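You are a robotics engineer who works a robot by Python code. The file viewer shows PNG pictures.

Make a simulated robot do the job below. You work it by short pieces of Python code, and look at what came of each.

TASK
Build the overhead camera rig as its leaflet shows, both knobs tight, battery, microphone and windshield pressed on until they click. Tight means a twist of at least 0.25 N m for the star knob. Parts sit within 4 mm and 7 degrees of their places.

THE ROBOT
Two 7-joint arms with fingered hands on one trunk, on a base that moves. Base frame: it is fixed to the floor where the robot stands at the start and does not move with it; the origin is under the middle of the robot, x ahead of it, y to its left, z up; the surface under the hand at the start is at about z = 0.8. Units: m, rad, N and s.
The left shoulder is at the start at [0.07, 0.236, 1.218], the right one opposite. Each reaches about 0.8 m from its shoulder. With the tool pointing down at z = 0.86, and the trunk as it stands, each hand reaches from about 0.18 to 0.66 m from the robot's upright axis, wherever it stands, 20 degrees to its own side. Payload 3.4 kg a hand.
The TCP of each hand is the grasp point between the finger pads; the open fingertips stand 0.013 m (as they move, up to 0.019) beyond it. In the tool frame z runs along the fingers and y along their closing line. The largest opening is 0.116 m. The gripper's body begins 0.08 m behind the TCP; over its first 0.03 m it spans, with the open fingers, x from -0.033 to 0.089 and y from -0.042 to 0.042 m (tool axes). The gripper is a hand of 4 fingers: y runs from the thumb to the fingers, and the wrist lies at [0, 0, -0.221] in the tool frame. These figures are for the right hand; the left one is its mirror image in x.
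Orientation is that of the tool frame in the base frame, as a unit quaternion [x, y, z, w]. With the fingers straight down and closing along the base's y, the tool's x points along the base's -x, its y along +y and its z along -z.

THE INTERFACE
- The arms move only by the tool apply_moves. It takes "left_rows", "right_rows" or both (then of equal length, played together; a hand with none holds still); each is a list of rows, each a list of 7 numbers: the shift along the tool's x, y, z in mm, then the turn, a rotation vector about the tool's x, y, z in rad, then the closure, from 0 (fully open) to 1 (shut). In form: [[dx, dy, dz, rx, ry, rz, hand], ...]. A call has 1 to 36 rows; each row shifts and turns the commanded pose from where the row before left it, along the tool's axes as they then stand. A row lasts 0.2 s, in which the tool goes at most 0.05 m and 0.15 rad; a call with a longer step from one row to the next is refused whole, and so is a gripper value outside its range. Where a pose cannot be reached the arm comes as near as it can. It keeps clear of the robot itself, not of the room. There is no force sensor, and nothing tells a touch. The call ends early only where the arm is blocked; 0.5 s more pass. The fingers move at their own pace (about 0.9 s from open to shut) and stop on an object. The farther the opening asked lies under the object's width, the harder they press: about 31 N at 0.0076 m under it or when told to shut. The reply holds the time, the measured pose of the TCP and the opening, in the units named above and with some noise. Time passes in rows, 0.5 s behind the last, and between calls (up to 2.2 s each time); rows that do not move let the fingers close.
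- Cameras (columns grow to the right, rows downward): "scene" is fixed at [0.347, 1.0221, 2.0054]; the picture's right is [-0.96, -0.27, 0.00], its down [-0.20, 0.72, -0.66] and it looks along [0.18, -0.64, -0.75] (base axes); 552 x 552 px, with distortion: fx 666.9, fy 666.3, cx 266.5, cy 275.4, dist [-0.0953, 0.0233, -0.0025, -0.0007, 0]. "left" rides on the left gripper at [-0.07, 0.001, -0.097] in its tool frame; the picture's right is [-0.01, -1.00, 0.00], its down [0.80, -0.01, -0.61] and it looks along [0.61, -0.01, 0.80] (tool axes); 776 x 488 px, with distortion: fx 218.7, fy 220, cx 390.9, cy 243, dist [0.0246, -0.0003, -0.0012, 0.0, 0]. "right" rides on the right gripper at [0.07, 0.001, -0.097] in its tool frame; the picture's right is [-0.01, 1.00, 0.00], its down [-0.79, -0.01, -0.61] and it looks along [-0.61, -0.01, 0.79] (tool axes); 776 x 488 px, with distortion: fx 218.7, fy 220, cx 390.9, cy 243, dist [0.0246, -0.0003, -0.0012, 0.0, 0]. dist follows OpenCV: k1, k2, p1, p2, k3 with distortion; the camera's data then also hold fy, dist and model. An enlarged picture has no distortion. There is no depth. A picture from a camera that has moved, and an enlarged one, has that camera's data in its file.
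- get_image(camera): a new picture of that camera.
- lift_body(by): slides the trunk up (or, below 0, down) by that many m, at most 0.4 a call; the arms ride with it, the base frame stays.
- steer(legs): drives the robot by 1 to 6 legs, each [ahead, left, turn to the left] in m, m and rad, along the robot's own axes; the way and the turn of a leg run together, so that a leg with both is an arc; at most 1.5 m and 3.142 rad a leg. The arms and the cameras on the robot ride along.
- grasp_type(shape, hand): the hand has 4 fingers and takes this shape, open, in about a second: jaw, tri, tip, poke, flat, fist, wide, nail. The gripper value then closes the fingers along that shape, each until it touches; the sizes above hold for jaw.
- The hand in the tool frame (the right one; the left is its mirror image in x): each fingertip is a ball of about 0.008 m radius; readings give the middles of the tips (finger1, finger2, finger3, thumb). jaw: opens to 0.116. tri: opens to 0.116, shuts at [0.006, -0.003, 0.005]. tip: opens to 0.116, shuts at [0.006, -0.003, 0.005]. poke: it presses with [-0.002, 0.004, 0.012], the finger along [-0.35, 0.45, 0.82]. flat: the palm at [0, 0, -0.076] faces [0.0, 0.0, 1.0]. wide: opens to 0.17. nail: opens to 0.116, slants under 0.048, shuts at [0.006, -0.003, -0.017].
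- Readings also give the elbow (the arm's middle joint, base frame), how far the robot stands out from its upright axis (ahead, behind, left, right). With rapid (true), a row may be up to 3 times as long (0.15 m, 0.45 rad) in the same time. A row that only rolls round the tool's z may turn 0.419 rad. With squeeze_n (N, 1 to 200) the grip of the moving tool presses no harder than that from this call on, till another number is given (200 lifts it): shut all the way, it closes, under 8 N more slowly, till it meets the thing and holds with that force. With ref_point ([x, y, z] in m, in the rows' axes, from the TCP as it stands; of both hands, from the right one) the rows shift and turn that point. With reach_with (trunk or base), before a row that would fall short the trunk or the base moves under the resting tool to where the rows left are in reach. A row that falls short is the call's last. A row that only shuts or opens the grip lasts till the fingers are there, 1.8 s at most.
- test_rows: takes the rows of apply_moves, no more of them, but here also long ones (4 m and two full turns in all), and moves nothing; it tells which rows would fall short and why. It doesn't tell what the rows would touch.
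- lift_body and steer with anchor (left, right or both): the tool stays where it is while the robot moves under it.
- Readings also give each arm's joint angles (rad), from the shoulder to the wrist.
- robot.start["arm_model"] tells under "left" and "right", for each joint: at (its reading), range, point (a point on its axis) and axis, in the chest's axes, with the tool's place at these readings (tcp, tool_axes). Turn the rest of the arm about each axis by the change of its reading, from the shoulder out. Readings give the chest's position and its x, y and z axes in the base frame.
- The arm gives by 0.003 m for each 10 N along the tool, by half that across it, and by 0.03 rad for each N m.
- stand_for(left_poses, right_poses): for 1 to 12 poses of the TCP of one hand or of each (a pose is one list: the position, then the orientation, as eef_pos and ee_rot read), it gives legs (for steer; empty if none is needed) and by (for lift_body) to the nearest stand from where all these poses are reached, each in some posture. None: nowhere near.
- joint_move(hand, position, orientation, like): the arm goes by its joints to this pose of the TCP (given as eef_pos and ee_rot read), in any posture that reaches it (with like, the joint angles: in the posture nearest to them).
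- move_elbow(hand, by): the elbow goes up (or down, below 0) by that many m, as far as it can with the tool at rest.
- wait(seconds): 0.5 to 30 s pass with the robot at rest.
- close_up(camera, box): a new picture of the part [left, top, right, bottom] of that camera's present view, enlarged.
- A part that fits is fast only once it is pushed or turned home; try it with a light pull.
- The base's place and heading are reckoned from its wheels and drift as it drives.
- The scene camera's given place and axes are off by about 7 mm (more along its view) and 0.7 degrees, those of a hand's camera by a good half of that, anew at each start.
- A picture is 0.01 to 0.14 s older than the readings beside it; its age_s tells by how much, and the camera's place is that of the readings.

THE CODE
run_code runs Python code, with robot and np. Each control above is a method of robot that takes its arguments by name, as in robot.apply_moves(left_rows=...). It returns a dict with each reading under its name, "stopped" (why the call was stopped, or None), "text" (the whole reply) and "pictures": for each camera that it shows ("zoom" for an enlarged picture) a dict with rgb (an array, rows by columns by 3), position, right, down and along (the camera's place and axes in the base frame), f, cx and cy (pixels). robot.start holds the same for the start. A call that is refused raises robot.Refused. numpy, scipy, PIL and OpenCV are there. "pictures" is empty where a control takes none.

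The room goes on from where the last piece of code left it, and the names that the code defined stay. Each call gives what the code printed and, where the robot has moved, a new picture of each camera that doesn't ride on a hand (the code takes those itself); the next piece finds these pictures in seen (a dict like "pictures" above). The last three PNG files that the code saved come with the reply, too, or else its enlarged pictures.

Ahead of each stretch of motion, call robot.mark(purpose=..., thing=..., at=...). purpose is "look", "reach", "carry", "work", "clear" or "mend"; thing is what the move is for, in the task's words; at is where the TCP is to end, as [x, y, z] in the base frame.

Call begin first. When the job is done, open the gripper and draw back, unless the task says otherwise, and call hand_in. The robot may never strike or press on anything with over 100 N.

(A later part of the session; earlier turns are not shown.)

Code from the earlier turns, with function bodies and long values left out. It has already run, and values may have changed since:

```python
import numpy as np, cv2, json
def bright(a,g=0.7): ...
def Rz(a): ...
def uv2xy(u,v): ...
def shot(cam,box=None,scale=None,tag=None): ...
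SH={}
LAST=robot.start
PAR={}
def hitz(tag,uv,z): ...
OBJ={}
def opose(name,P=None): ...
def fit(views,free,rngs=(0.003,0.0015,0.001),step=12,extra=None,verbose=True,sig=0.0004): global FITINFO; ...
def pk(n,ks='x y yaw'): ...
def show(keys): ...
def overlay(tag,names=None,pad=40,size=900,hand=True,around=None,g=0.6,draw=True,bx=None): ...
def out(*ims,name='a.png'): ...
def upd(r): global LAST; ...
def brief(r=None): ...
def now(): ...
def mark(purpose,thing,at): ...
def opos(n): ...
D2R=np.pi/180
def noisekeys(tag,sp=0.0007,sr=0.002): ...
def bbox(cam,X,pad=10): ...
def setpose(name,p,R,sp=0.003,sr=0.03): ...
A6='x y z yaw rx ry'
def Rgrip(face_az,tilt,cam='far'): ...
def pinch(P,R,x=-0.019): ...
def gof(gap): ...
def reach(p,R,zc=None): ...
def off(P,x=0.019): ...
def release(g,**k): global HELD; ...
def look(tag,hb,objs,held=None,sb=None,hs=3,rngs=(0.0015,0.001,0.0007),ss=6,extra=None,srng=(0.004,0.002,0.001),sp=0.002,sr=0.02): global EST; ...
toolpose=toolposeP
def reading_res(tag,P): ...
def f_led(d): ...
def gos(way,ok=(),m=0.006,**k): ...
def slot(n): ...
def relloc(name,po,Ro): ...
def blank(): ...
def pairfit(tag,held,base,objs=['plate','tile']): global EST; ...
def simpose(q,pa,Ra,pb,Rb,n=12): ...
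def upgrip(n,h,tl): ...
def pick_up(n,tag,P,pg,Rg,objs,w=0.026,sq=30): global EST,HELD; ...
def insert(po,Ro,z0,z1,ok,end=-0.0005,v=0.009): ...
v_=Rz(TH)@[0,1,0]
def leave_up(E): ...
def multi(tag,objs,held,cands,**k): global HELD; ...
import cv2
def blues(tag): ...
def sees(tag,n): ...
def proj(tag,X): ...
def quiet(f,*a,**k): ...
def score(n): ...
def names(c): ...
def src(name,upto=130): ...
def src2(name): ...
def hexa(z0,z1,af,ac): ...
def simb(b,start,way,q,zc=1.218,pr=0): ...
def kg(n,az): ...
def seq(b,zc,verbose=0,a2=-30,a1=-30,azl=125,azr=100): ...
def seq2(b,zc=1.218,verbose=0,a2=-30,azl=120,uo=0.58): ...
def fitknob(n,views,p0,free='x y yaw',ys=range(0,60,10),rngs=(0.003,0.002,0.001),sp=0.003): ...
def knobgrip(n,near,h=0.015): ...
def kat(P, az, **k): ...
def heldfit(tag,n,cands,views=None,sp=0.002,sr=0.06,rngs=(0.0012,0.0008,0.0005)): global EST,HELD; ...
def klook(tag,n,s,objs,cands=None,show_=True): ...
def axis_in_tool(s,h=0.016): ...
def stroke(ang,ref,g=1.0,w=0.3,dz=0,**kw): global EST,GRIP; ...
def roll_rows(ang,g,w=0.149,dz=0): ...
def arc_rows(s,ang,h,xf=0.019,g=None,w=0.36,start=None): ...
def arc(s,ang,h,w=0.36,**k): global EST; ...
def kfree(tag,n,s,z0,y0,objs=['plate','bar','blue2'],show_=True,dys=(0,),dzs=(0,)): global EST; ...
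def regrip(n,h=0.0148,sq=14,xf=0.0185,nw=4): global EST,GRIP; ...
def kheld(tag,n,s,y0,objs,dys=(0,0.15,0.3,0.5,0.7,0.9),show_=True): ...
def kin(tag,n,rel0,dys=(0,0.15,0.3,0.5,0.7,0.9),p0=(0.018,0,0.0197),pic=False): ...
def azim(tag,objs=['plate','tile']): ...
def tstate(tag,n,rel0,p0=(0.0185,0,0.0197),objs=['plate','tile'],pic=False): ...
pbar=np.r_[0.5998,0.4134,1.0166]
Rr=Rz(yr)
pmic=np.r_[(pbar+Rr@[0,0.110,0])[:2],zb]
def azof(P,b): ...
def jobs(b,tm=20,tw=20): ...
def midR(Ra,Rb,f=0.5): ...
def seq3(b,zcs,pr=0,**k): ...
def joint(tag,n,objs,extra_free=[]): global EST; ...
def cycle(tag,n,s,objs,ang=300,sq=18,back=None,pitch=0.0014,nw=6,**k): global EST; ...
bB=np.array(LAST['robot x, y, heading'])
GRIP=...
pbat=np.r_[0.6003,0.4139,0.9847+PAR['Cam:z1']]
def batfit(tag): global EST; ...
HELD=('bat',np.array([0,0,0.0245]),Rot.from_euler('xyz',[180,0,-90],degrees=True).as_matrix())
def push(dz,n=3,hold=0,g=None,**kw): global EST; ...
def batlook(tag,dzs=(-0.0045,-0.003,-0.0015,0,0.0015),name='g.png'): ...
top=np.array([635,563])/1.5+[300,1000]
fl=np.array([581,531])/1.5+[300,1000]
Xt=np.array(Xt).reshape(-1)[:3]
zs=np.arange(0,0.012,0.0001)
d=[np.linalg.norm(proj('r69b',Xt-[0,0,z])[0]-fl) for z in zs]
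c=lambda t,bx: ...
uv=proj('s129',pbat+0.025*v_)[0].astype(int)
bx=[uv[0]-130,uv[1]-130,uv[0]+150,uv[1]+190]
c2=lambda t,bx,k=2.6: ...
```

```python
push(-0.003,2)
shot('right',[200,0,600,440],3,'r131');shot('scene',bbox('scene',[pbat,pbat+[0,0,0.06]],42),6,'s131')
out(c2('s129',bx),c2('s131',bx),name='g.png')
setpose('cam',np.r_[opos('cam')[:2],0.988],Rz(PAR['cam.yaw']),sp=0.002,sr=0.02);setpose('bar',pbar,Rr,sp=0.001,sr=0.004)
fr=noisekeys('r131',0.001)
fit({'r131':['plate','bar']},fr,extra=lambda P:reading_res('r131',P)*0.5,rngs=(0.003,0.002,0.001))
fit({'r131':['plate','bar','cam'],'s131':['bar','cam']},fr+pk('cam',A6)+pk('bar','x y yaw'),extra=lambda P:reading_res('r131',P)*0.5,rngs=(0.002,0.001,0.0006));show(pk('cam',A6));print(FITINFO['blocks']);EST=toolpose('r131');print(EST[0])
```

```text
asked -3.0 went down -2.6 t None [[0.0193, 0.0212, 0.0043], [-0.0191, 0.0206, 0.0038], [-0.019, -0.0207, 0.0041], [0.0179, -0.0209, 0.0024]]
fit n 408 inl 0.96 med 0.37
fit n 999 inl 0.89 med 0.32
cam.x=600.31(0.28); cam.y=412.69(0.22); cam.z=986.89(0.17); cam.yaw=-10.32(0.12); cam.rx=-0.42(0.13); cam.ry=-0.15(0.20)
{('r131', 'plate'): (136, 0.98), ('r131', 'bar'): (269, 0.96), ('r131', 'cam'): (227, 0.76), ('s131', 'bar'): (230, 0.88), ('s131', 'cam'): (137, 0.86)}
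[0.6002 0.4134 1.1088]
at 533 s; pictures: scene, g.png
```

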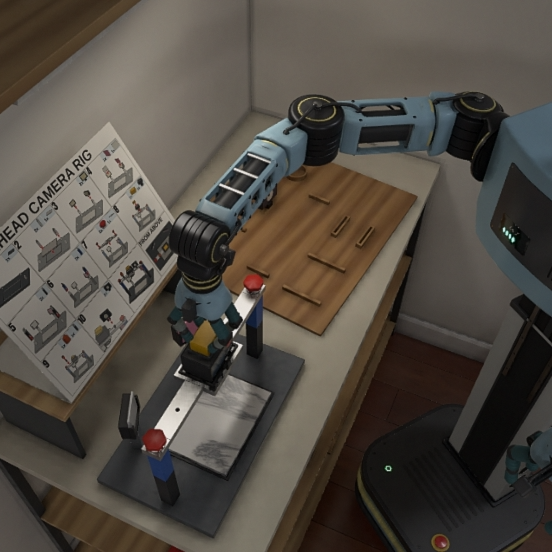

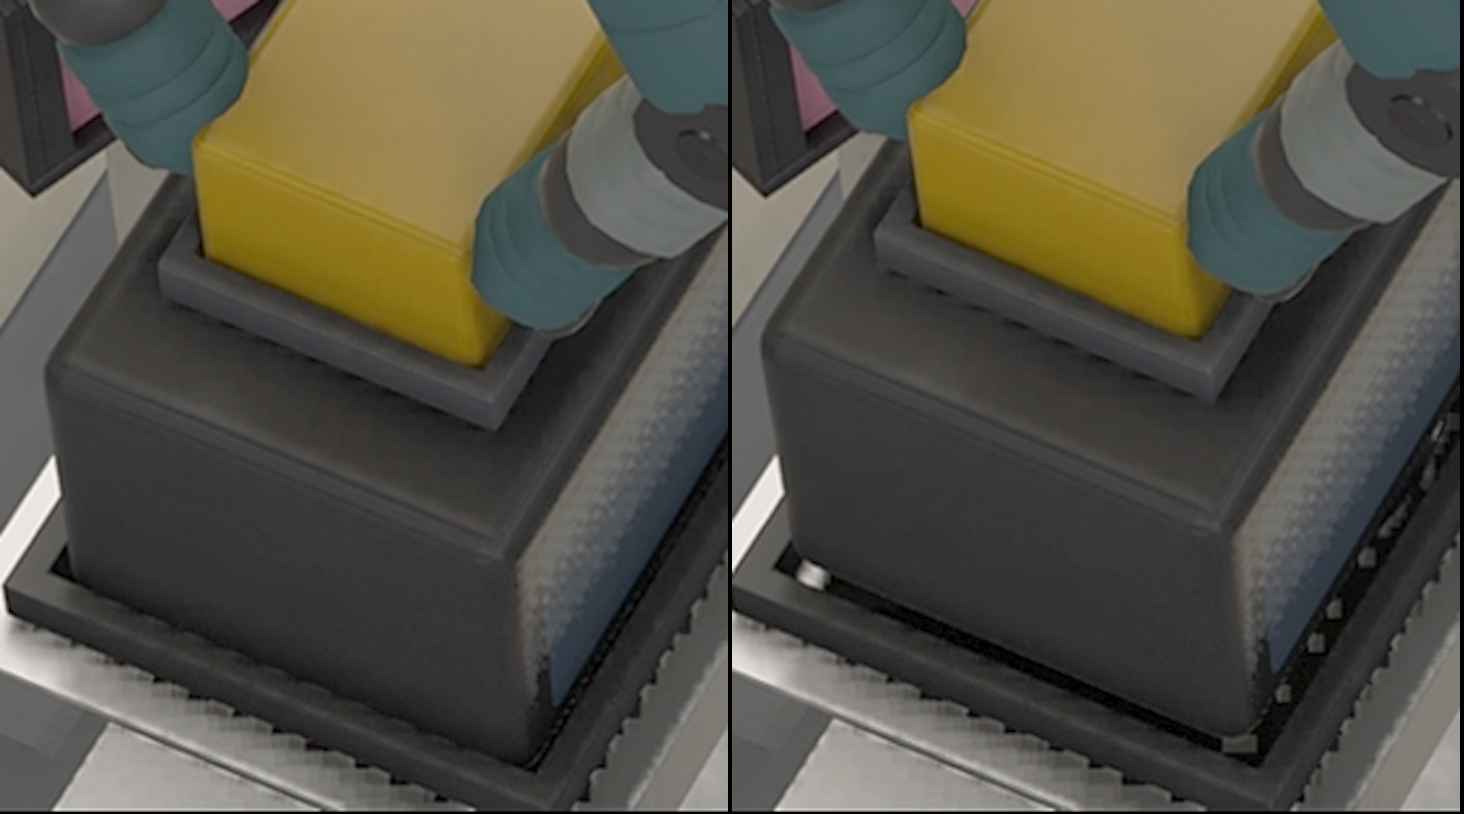

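```python
push(0.0055,3)
mark('clear','battery',now()[0]+[0,0,0.04])
release(gof(0.05),n=2);EST=None
quiet(look,'132',[200,0,600,440],['plate','bar'],sb=bbox('scene',[pbat,pbat+[0,0,0.06]],42),hs=3,srng=(0.003,0.002,0.001))
setpose('cam',np.r_[0.6003,0.4135,0.9847],Rz(np.radians(-10.2)),sp=0.001,sr=0.01);fr=noisekeys('r132')
fit({'r132':['plate','bar','cam'],'s132':['bar','cam']},fr+pk('cam',A6)+pk('bar','x y yaw'),extra=lambda P:reading_res('r132',P)*0.5,rngs=(0.0015,0.001,0.0006));show(pk('cam',A6)+pk('bar','x y yaw'));print(FITINFO['blocks']);EST=toolpose('r132');E=EST
setpose('bat',np.r_[opos('cam')[:2],pbat[2]+0.0028],Rz(PAR['cam.yaw']))
out(overlay('r132',['bat','cam'],size=850),overlay('s132',['bat','cam','bar'],size=850),name='g.png')
q=np.array(LAST['right_joint angles']);zm=0.8151+PAR['Mic:h0'];print('mic body bottom',zm)
for tl,zc,zc2 in ((20,1.22,1.22),(20,1.22,1.30),(24,1.25,1.25)):
    Pm=np.r_[opos('mic')[:2],zm+0.025];Rg=Rgrip(azof(Pm,bB)*D2R,tl*D2R);pg=pinch(Pm,Rg,0.019);R2=Rgrip(32*D2R,tl*D2R);p2=pinch(pmic+[0,0,0.025],R2,0.019)
    print(tl,zc,zc2,azof(Pm,bB),reach(pg,Rg,zc),reach(p2,R2,zc2))
    w0=[dict(p=E[0]+[0,0,0.035],r=0.02),dict(p=np.r_[uv2xy(0.53,0.25),1.12],R=midR(E[1],Rg,0.4),r=0.06),dict(p=np.r_[uv2xy(0.60,0.0),1.04],R=midR(E[1],Rg,0.8))]
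    q0,s0,w,m,j=simb(bB,E,w0,q,1.32);s0=(s0[0]+[0,0,zc-1.32],s0[1])
    q1,s1,w,m,j=simb(bB,s0,[dict(p=pg+[-0.015,0.015,0.05],R=Rg),dict(p=pg)],q0,zc,6);print(w,np.round(m,2),j)
    q1,s1,w,m,j=simb(bB,s1,[dict(p=pg+[0,0,0.025])],q1,zc);s1=(s1[0]+[0,0,zc2-zc],s1[1])
    w2=[dict(p=np.r_[uv2xy(0.58,0.0),1.03],R=midR(Rg,R2,0.35),r=0.08),dict(p=np.r_[uv2xy(0.46,0.30),1.115],R=midR(Rg,R2,0.8),r=0.08),dict(p=np.r_[uv2xy(0.44,0.55),1.10],R=R2,r=0.04),dict(p=p2+[0,0,0.025],R=R2),dict(p=p2)]
    q2,s2,w,m,j=simb(bB,s1,w2,q1,zc2,5);print(w,np.round(m,2),j)
```

```text
asked 5.5 went down 2.6 t None [[0.0193, 0.0212, 0.0043], [-0.0191, 0.0206, 0.0038], [-0.019, -0.0207, 0.0041], [0.0179, -0.0209, 0.0024]]
w 0.0504 tips [[0.0188, 0.033, 0.004], [-0.0184, 0.0341, 0.005], [-0.0195, -0.033, 0.0056], [0.0178, -0.0324, 0.0042]] pos [0.5985, 0.4149, 1.1034]
fit n 971 inl 0.93 med 0.32
cam.x=598.95(0.27); cam.y=413.25(0.23); cam.z=985.42(0.16); cam.yaw=-10.36(0.12); cam.rx=-0.22(0.14); cam.ry=1.11(0.20); bar.x=599.78(0.06); bar.y=413.29(0.08); bar.yaw=-10.30(0.04)
{('r132', 'plate'): (148, 0.89), ('r132', 'bar'): (266, 0.97), ('r132', 'cam'): (226, 0.95), ('s132', 'bar'): (200, 0.88), ('s132', 'cam'): (131, 0.89)}
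mic body bottom 0.8229350205804445
20 1.22 1.22 -43.429021475241306 0.565 0.548
6 [ 0.638 -0.292  0.912] [ 1.61  2.17 -1.88  1.53 -1.87  1.1  -0.52] 0.0001
11 [ 0.679 -0.408  0.846] [ 2.43  1.93 -2.54  0.55 -1.72  0.94 -1.24] 0.0002
0.00016230667079445742 [0.53 0.37 0.03 0.45 0.89 0.62 1.76] 0.3943656610019577
5 [ 0.633 -0.279  0.938] [ 1.77  2.29 -1.84  1.64 -1.95  1.21 -0.82] 0.0
10 [ 0.576 -0.112  1.022] [ 1.72  2.34 -1.61  2.26 -1.9   1.5  -0.59] 0.0
15 [0.535 0.071 1.076] [ 1.77  1.87 -1.48  2.46 -1.73  1.7  -0.29] 0.0
20 [0.511 0.26  1.111] [ 1.78  1.13 -1.46  2.18 -1.67  1.72 -0.15] 0.0
25 [0.534 0.453 1.099] [ 1.73  0.5  -1.52  1.44 -1.77  1.56 -0.44] 0.0
29 [0.603 0.511 1.054] [ 1.64  0.22 -1.55  0.82 -1.79  1.4  -0.76] 0.0002
0.0001994122957755134 [0.86 0.19 0.35 0.05 0.9  0.26 1.88] 0.25245046860711695
20 1.22 1.3 -43.429021475241306 0.565 0.548
6 [ 0.638 -0.292  0.912] [ 1.61  2.17 -1.88  1.53 -1.87  1.1  -0.52] 0.0001
11 [ 0.679 -0.408  0.846] [ 2.43  1.93 -2.54  0.55 -1.72  0.94 -1.24] 0.0002
0.00016230667079445742 [0.53 0.37 0.03 0.45 0.89 0.62 1.76] 0.3943656610019577
5 [ 0.629 -0.266  0.988] [ 1.78  2.29 -1.94  1.67 -1.98  1.13 -0.78] 0.0
10 [ 0.569 -0.084  1.035] [ 1.72  2.32 -1.86  2.3  -2.07  1.33 -0.5 ] 0.0
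15 [0.529 0.103 1.085] [ 1.79  1.79 -1.81  2.48 -1.95  1.53 -0.2 ] 0.0016
20 [0.514 0.296 1.11 ] [ 1.8   1.03 -1.77  2.13 -1.81  1.47 -0.09] 0.0
25 [0.557 0.481 1.092] [ 1.67  0.4  -1.74  1.26 -1.75  1.31 -0.48] 0.0001
28 [0.603 0.511 1.054] [ 1.57  0.22 -1.73  0.83 -1.73  1.21 -0.71] 0.0002
0.002056771377776422 [0.86 0.2  0.34 0.03 0.79 0.46 1.88] 0.2582779946320184
24 1.25 1.25 -43.429021475241306 0.563 0.534
6 [ 0.633 -0.273  0.926] [ 1.58  2.18 -1.94  1.64 -1.99  1.04 -0.34] 0.0
12 [ 0.679 -0.408  0.845] [ 2.56  2.02 -2.54  0.58 -1.92  0.85 -1.2 ] 0.0002
0.00019045739875968212 [0.41 0.37 0.03 0.41 0.81 0.62 1.8 ] 0.42493802859935026
5 [ 0.634 -0.279  0.937] [ 1.88  2.34 -1.96  1.67 -2.1   1.13 -0.77] 0.0
10 [ 0.576 -0.112  1.021] [ 1.8   2.4  -1.77  2.32 -2.08  1.43 -0.57] 0.0
15 [0.535 0.071 1.076] [ 1.71  1.88 -1.56  2.48 -1.87  1.6  -0.27] 0.0127
20 [0.511 0.26  1.111] [ 1.67  1.16 -1.45  2.26 -1.82  1.68 -0.1 ] 0.0
25 [0.534 0.454 1.099] [ 1.64  0.53 -1.51  1.54 -1.91  1.52 -0.37] 0.0
29 [0.603 0.511 1.052] [ 1.56  0.29 -1.53  0.97 -1.93  1.33 -0.66] 0.0002
0.012657311877659448 [0.71 0.14 0.26 0.03 0.75 0.33 1.93] 0.24121331940980717
at 536 s; pictures: scene, g.png
```

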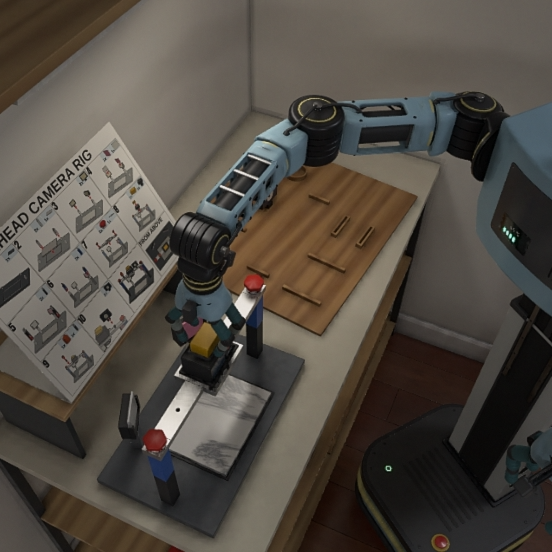

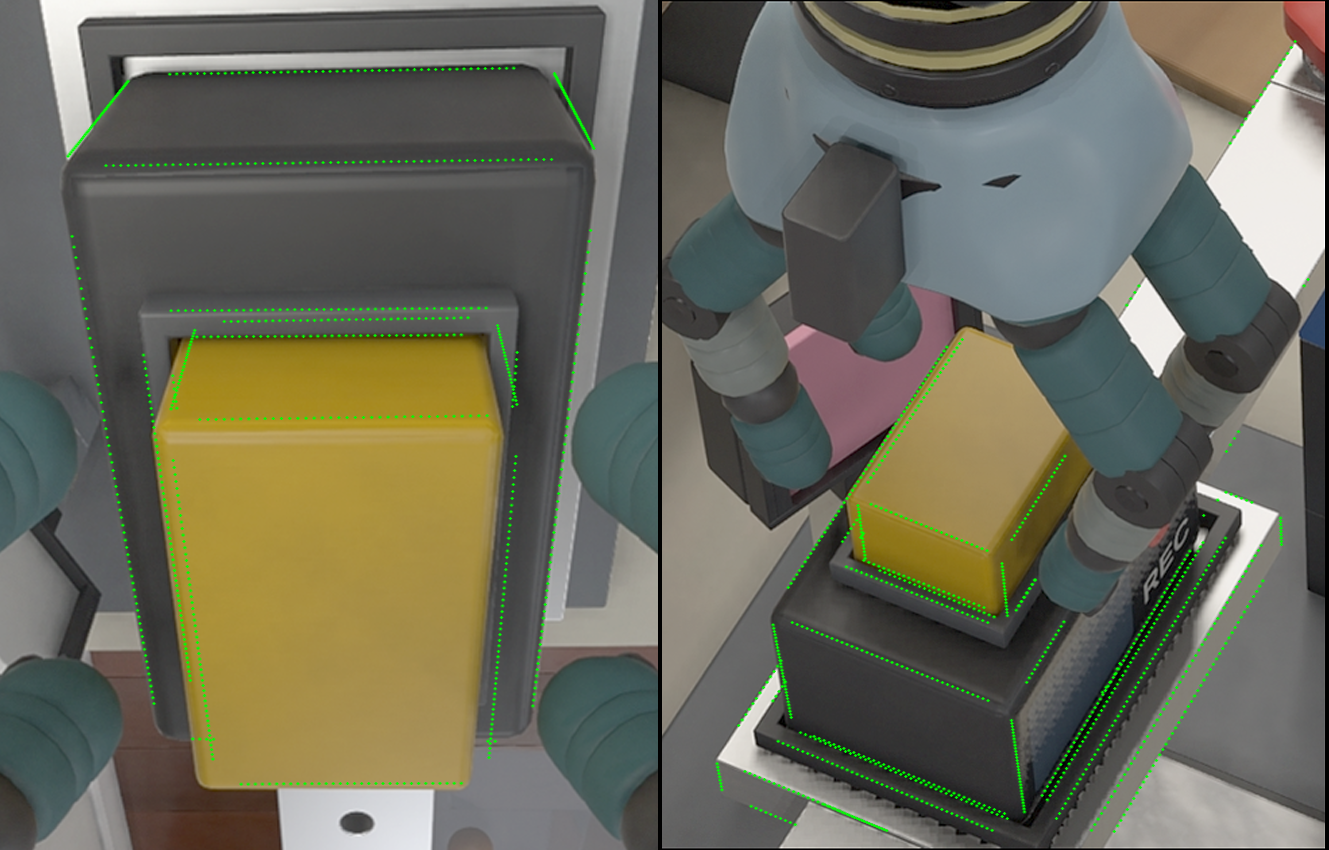

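```python
tl=20;Pm=np.r_[opos('mic')[:2],zm+0.025];Rg=Rgrip(-40*D2R,tl*D2R);pg=pinch(Pm,Rg,0.019)
w0=[dict(p=E[0]+[0,0,0.035],v=0.02,r=0.02),dict(p=np.r_[uv2xy(0.545,0.25),1.125],R=midR(E[1],Rg,0.45),g=gof(0.04),v=0.045,r=0.06),dict(p=np.r_[uv2xy(0.655,-0.12),1.075],R=Rg,g=gof(0.036),v=0.045)]
q0,s0,w,m,j=simb(bB,E,w0,q,1.32,5);print(w,np.round(m,2));s0=(s0[0]+[0,0,-0.12],s0[1])
w1=[dict(p=pg+[-0.012,0.012,0.048],R=Rg,v=0.03)]
q1,s1,w,m,j=simb(bB,s0,w1+[dict(p=pg,v=0.012)],q0,1.20,3);print(w,np.round(m,2),j)
mark('reach','microphone',pg)
gos(w0,ok=['bat','cam'],m=0.005)
r=upd(robot.lift_body(by=-0.12));EST=None;brief()
gos(w1,m=0.005)
look('133',[200,0,600,440],['tray','mic','wind'],sb=bbox('scene',[pbat,pbat+[0,0,0.06]],42),hs=3,srng=(0.006,0.004,0.002,0.001));off(Pm)
setpose('cam',np.r_[0.6003,0.4135,0.9847],Rz(np.radians(-10.2)),sp=0.001,sr=0.015)
fit({'s133':['cam','bar']},pk('cam',A6)+pk('bar','x y yaw'),rngs=(0.0015,0.001,0.0006));show(pk('cam',A6)+pk('bar','x y yaw'));print(FITINFO['blocks'])
Rk,pq=opose('cam');setpose('bat',pq+Rk@[0,0,PAR['Cam:z1']+0.0026],Rk)
out(overlay('r133',['mic','tray','wind'],size=850),overlay('s133',['cam','bat','bar'],size=850),name='g.png')
```

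```text
5 [0.592 0.3   1.133] [ 1.7   0.86 -1.65  1.5  -1.54  1.63  1.38] 0.0
10 [0.588 0.086 1.117] [ 1.75  1.56 -1.71  2.05 -1.71  1.71  0.85] 0.0
15 [ 0.612 -0.126  1.089] [ 1.7   2.13 -1.71  2.03 -1.94  1.53 -0.05] 0.0
19 [ 0.624 -0.234  1.075] [ 1.67  2.27 -1.72  1.83 -1.96  1.35 -0.51] 0.0002
0.00019430300412658137 [1.22 0.29 0.85 0.41 0.9  0.3  1.53]
3 [ 0.639 -0.292  0.933] [ 1.7   2.24 -1.78  1.59 -1.92  1.23 -0.69] 0.0
6 [ 0.659 -0.368  0.905] [ 1.78  2.12 -1.89  1.18 -1.81  1.1  -0.98] 0.0001
9 [ 0.67  -0.401  0.876] [ 1.92  2.   -2.09  0.87 -1.7   1.01 -1.16] 0.0001
12 [ 0.678 -0.409  0.846] [ 2.16  1.91 -2.4   0.64 -1.58  0.93 -1.27] 0.0001
0.00017772736964293762 [0.81 0.3  0.17 0.61 0.91 0.68 1.73] 0.15825404292624956
clearance: 19 rows; {'cam': (17.5, 1, [19.0, 33.0, 5.0]), 'bat': (5.6, 1, [-19.0, 33.0, 5.0])}
drift fix [ 0.2  1.2 -0.7]
19 rows; err mm [-0.9 -0.3 -0.5] deg [-0.02 -0.08 -0.02]
t 540.9 pos [0.6247, -0.2306, 1.0745] q [0.926, -0.335, 0.164, 0.059] w 0.0367 j [1.658, 2.304, -1.716, 1.878, -1.957, 1.337, -0.494] el [0.2692, -0.2522, 1.3023] base [0.0207, 0.1443, 0.752] cz 1.3199
t 542.9 pos [0.6253, -0.2309, 0.9563] q [0.926, -0.335, 0.164, 0.059] w 0.0367 j [1.663, 2.304, -1.71, 1.878, -1.958, 1.346, -0.497] el [0.2693, -0.2553, 1.1822] base [0.0207, 0.1443, 0.752] cz 1.2004
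clearance: 8 rows; {'mic': (19.2, 8, [19.0, 26.0, 5.0])}
drift fix [-0.3  0.6 -1.9]
8 rows; err mm [-0.1 -0.4 -0.5] deg [ 0.18  0.09 -0.12]
t 544.9 pos [0.6687, -0.3936, 0.8936] q [0.926, -0.336, 0.162, 0.058] w 0.0367 j [1.794, 2.08, -1.936, 1.035, -1.738, 1.056, -1.089] el [0.3304, -0.2403, 1.1638] base [0.0207, 0.1443, 0.752] cz 1.1982
{'r:tray': (37, 1.0), 'r:mic': (58, 0.98), 'r:wind': (20, 1.0)}
noise [-1.4 -0.5  1.4  0.8  1.7 -0.3] tool [ 0.667  -0.3951  0.894 ]
pinch offset (tool axes, mm) [-0.2  3.2 50.9]
fit n 474 inl 0.97 med 0.36
cam.x=600.15(0.32); cam.y=415.61(0.55); cam.z=983.94(0.77); cam.yaw=-9.73(0.16); cam.rx=1.56(0.23); cam.ry=0.51(0.19); bar.x=599.90(0.06); bar.y=413.33(0.09); bar.yaw=-10.35(0.05)
{('s133', 'cam'): (190, 0.93), ('s133', 'bar'): (284, 0.99)}
at 545 s; pictures: scene, g.png
```

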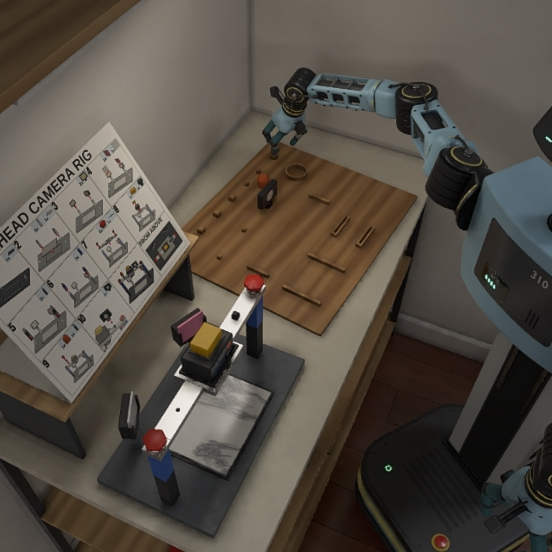

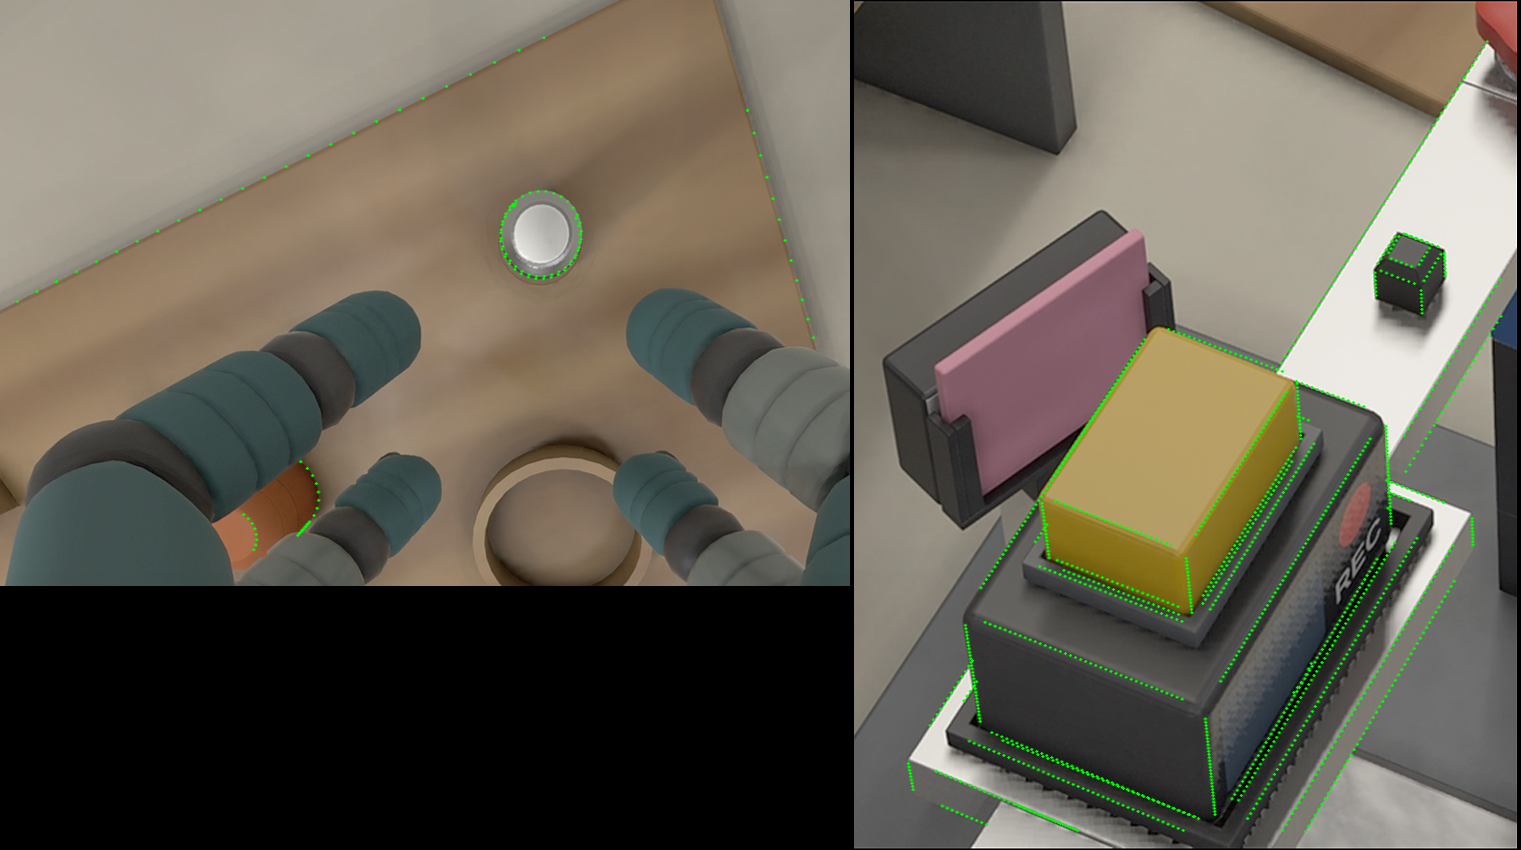

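```python
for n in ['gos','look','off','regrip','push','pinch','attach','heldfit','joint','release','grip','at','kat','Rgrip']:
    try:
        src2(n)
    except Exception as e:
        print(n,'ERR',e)
print(now())
```

```text
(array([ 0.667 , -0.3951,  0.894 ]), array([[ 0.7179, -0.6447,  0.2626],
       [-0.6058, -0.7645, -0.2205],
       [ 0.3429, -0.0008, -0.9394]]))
at 545 s; pictures: none, as the robot has not moved
```

```python
import inspect
print(type(src2))
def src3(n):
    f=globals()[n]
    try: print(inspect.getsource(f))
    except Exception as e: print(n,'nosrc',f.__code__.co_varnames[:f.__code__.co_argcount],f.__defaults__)
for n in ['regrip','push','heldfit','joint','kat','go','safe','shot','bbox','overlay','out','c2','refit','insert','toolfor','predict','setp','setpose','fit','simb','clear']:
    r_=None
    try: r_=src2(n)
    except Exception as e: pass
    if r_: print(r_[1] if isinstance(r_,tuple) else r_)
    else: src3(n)
```

```text
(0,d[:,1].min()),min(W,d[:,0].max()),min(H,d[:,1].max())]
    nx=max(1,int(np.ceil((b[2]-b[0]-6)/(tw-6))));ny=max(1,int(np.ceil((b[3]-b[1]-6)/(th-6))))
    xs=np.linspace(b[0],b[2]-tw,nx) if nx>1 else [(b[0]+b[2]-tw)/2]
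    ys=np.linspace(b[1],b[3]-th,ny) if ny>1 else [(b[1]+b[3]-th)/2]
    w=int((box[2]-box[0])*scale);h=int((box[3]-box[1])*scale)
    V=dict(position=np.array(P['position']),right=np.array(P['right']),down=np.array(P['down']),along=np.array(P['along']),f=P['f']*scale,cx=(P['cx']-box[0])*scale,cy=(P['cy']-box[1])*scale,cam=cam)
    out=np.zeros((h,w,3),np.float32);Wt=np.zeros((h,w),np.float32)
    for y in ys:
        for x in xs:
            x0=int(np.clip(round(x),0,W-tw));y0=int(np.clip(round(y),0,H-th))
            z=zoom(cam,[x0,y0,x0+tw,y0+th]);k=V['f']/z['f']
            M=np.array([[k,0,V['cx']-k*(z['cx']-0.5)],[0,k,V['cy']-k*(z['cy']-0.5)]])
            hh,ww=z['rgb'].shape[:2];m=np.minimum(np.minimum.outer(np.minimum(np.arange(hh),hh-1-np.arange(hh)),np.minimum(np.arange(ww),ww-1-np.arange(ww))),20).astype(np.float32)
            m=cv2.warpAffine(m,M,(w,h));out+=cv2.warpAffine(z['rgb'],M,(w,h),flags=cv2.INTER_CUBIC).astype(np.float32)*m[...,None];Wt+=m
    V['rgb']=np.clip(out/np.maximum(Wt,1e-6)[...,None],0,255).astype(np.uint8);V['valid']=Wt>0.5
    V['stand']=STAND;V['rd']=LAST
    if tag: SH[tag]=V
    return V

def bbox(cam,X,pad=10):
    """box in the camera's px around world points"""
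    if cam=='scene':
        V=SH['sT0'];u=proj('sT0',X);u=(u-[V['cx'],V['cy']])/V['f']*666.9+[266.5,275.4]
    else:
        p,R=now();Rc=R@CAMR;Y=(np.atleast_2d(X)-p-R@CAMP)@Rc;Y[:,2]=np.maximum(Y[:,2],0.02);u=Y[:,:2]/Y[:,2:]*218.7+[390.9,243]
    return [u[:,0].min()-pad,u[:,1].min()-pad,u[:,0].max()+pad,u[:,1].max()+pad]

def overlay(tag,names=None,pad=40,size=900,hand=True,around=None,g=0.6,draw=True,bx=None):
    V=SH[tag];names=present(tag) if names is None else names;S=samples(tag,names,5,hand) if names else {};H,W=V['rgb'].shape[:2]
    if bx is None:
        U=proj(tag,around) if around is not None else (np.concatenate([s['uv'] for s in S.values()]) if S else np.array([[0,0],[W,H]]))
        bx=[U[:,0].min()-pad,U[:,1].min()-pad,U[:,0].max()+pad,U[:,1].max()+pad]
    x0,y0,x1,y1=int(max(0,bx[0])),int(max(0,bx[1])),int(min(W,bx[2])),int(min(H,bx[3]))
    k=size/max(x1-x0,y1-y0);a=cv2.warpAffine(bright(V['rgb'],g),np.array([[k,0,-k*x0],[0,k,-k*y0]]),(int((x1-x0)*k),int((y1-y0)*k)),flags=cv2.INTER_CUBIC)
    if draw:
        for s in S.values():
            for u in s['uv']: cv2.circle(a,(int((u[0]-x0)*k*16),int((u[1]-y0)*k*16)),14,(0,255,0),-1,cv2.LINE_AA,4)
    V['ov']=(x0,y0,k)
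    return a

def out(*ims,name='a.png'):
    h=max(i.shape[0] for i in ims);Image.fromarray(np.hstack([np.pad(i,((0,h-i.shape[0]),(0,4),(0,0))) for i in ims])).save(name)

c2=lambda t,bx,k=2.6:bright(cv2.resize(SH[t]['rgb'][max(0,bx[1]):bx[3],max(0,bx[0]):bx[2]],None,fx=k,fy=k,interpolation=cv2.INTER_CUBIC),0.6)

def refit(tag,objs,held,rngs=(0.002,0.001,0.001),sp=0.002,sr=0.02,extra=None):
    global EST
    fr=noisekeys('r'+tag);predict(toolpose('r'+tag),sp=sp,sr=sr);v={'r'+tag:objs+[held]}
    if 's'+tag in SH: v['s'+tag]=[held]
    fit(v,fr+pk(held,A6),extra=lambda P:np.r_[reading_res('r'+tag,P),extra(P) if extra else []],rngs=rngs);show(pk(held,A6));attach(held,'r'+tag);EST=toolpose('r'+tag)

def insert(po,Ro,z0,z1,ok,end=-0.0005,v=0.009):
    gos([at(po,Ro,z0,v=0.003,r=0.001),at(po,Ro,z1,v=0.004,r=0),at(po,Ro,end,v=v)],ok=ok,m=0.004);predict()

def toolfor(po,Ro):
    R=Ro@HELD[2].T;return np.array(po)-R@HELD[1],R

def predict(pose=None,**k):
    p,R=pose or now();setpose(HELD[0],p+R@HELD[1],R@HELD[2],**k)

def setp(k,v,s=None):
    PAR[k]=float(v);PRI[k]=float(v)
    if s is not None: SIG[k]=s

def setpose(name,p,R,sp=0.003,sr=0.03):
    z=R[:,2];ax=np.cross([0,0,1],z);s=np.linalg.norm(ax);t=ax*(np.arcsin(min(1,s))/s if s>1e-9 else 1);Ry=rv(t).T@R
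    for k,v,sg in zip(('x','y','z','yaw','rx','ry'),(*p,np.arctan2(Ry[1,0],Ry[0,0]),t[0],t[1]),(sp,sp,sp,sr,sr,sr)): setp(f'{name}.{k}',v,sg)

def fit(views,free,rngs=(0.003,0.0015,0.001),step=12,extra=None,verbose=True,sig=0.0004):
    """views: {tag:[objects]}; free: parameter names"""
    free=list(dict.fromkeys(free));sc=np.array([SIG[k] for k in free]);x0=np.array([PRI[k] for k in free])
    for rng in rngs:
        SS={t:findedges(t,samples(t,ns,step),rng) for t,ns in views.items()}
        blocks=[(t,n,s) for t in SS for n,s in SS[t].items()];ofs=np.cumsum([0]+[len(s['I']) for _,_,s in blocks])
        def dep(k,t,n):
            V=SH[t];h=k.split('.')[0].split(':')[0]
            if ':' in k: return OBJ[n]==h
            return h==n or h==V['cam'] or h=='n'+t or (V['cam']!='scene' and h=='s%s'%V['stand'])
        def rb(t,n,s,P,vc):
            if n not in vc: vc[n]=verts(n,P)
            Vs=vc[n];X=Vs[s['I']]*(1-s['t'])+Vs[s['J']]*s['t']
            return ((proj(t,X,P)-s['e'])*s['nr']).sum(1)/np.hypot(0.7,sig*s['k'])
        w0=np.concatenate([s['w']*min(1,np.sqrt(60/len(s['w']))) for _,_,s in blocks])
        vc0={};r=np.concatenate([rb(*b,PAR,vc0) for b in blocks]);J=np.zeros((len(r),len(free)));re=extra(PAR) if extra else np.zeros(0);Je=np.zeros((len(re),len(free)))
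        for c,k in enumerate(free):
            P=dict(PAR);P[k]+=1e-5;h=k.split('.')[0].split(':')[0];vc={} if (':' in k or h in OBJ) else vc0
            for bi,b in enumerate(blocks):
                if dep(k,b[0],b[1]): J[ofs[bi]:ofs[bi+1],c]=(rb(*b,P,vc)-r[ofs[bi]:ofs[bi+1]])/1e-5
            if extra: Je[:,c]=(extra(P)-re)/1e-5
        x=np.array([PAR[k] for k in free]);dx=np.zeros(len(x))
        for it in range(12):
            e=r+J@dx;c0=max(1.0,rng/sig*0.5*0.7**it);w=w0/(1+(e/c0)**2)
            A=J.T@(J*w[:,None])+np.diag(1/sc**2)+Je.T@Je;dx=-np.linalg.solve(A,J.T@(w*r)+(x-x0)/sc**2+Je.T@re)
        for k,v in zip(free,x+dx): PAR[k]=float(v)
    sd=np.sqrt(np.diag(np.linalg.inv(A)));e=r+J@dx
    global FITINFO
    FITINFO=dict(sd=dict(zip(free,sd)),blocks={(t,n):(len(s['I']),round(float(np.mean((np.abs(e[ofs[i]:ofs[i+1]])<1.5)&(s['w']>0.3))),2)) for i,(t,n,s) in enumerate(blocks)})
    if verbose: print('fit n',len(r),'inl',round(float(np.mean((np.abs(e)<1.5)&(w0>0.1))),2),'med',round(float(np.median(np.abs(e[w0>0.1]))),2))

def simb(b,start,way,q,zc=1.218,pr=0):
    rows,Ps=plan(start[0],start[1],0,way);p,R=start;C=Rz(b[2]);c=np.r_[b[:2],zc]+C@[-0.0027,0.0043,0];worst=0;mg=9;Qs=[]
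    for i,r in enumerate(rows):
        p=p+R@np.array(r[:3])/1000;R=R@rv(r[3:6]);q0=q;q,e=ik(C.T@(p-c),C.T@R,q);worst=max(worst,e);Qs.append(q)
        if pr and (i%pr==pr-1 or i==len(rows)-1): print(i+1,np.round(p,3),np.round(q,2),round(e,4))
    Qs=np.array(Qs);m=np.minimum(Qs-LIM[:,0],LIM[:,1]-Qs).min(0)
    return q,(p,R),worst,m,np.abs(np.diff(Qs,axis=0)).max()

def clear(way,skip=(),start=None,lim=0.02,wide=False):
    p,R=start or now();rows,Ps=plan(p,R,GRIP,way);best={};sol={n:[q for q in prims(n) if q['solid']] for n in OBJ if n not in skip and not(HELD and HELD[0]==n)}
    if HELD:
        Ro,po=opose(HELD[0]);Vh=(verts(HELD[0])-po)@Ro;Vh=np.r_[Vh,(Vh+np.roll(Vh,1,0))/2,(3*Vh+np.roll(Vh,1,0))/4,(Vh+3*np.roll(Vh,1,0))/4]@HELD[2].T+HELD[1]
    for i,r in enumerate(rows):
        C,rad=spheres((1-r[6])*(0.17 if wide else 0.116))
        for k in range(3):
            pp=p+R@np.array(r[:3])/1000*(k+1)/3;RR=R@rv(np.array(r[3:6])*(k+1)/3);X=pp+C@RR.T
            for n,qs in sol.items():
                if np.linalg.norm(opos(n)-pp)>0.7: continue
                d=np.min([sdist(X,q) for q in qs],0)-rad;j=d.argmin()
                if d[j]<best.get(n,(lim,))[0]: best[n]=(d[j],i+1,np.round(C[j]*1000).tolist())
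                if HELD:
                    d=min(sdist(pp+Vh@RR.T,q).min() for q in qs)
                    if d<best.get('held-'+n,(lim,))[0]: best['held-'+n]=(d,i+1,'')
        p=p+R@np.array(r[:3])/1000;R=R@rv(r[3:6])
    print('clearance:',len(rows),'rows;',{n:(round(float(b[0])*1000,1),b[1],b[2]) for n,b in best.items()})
at 545 s; pictures: none, as the robot has not moved
```

```python
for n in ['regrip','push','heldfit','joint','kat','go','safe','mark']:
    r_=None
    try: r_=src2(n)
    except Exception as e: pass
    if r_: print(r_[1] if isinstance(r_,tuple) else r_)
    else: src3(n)
print(Pm,pg,EST[0],opos('mic'),GRIP,HELD)
```

```text
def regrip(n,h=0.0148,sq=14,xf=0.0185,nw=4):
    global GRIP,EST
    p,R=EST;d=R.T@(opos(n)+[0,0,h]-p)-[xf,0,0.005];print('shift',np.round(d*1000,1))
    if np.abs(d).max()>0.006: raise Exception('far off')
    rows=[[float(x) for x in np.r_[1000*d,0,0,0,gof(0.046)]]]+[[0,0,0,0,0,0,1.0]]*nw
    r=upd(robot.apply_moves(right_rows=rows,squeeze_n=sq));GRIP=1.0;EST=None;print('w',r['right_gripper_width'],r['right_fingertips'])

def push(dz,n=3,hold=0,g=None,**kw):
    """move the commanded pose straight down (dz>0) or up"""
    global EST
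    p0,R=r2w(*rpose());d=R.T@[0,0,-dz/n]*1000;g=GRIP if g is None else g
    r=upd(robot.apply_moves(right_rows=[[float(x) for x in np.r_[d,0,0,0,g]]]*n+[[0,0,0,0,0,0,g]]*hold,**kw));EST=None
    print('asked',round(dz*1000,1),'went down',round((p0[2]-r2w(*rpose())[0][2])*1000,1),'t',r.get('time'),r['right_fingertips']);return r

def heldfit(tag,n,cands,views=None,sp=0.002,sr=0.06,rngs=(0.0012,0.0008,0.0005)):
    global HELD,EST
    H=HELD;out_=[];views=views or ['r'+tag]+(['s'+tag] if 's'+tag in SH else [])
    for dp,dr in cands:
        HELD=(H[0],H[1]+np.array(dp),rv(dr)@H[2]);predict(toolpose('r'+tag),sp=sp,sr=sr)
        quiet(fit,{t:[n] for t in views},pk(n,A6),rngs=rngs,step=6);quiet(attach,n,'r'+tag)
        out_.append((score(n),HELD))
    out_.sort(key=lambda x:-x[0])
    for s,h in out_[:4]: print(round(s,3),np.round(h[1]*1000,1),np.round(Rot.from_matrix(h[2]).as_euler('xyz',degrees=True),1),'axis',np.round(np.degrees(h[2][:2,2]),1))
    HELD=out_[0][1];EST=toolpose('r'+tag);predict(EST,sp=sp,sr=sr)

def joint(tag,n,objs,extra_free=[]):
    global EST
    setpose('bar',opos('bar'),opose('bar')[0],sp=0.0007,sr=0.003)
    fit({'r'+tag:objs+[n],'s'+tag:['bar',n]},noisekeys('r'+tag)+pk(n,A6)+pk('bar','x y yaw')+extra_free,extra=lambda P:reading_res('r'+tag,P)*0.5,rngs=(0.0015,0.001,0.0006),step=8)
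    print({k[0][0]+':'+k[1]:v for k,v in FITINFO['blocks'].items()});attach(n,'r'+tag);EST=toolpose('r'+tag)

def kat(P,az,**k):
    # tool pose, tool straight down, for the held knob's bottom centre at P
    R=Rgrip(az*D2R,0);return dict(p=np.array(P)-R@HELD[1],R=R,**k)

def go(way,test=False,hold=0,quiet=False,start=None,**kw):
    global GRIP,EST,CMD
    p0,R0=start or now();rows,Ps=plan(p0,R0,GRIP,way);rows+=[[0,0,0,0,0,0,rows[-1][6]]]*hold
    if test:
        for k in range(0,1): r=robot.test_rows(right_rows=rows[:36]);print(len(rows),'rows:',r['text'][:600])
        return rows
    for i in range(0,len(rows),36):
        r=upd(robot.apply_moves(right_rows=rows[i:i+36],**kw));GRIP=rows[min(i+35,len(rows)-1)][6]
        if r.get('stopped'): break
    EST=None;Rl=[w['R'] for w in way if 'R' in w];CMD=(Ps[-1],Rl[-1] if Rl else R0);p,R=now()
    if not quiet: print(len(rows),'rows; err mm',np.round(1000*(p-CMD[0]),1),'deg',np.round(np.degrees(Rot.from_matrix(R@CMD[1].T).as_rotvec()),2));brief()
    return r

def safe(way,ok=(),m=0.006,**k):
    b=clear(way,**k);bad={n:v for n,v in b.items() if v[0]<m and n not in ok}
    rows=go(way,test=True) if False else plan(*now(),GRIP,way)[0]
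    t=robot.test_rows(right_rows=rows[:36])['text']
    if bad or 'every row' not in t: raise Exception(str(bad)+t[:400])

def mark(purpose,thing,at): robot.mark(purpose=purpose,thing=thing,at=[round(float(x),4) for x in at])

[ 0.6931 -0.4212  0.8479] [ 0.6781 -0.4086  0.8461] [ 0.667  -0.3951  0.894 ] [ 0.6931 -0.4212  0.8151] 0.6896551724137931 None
at 545 s; pictures: none, as the robot has not moved
```

View /workdir/runs/start0/leaf.png

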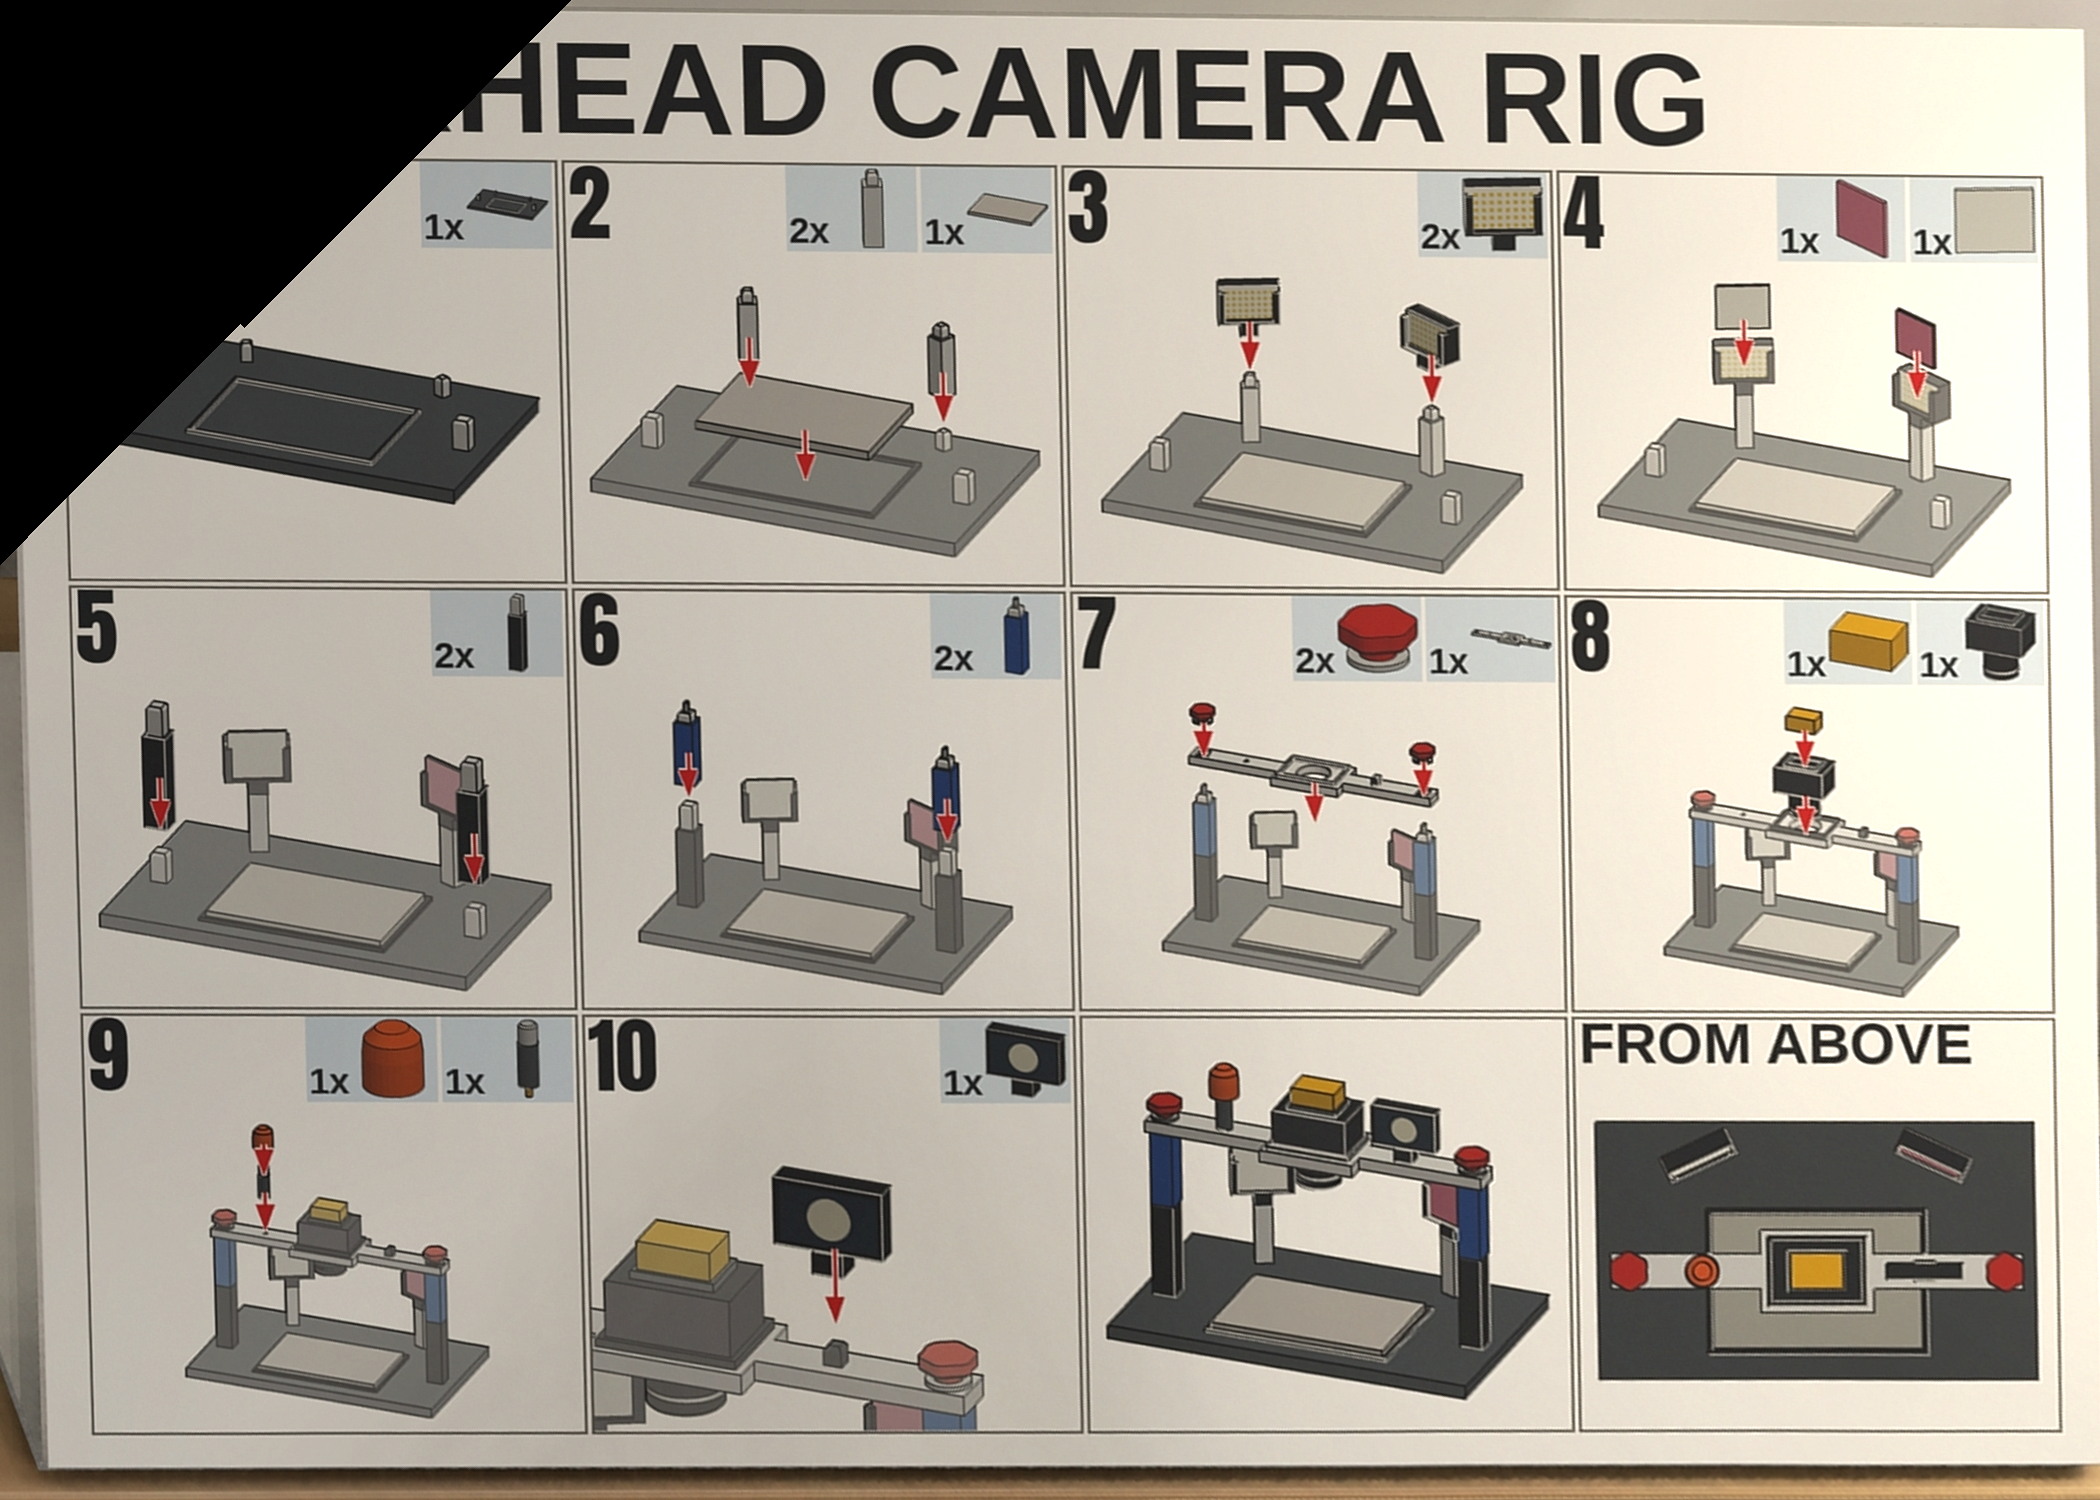

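```python
print([ (k,round(v,4)) for k,v in PAR.items() if k.startswith('mic')])
gos([dict(p=pg,v=0.012)],ok=['mic'],m=0.004)
V=SH['r133']
print(V['rgb'].shape, V['f'],V['cx'],V['cy'])
hb=[390.9-V['cx']/V['f']*218.7,243-V['cy']/V['f']*218.7]
print(hb)
print([n for n in OBJ])
```

```text
[('mic.x', 0.6931), ('mic.y', -0.4212), ('mic.z', 0.8151), ('mic.yaw', 0.0625), ('mic.rx', 0.0), ('mic.ry', 0.0)]
clearance: 5 rows; {'mic': (8.2, 4, [19.0, 26.0, 5.0]), 'tray': (18.3, 5, [-19.0, 26.0, 5.0])}
5 rows; err mm [-1.4 -2.3  0.1] deg [ 0.06  0.08 -0.1 ]
t 546.3 pos [0.6795, -0.4074, 0.8462] q [0.926, -0.337, 0.163, 0.059] w 0.0367 j [2.002, 1.957, -2.267, 0.761, -1.588, 0.922, -1.218] el [0.3642, -0.2192, 1.1465] base [0.0207, 0.1443, 0.752] cz 1.1982
(1320, 1200, 3) 656.0999999999999 572.6999999999999 729.0
[199.99999999999997, 0.0]
['plate', 'tray', 'tile', 'post1', 'post2', 'blue1', 'blue2', 'black1', 'black2', 'bar', 'led1', 'led2', 'gel', 'dif', 'cam', 'mon', 'wind', 'mic', 'bat', 'knob1', 'knob2', 'riser']
at 546 s; pictures: scene
```

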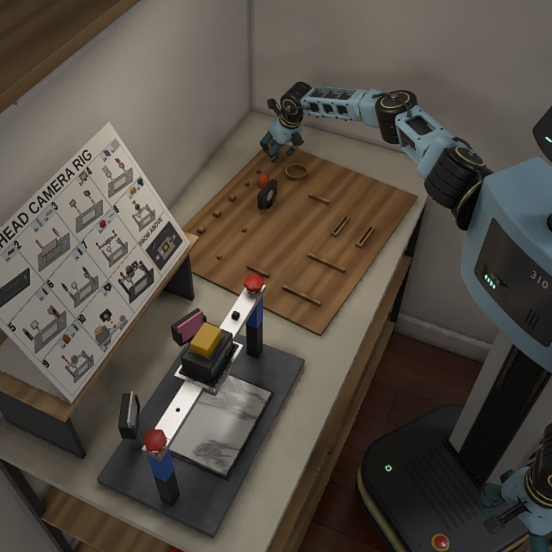

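```python
look('134',[200,0,600,440],['mic'])
off(Pm)
out(overlay('r134',['mic'],pad=200,size=850),overlay('r133',['mic'],pad=120,size=850),name='g.png')
```

```text
{'r:mic': (107, 0.7)}
noise [-0.   0.3  0.  -0.4  0.1  0.1] tool [ 0.6783 -0.4103  0.8464]
pinch offset (tool axes, mm) [-1.3 -1.3 -0.1]
at 546 s; pictures: g.png
```

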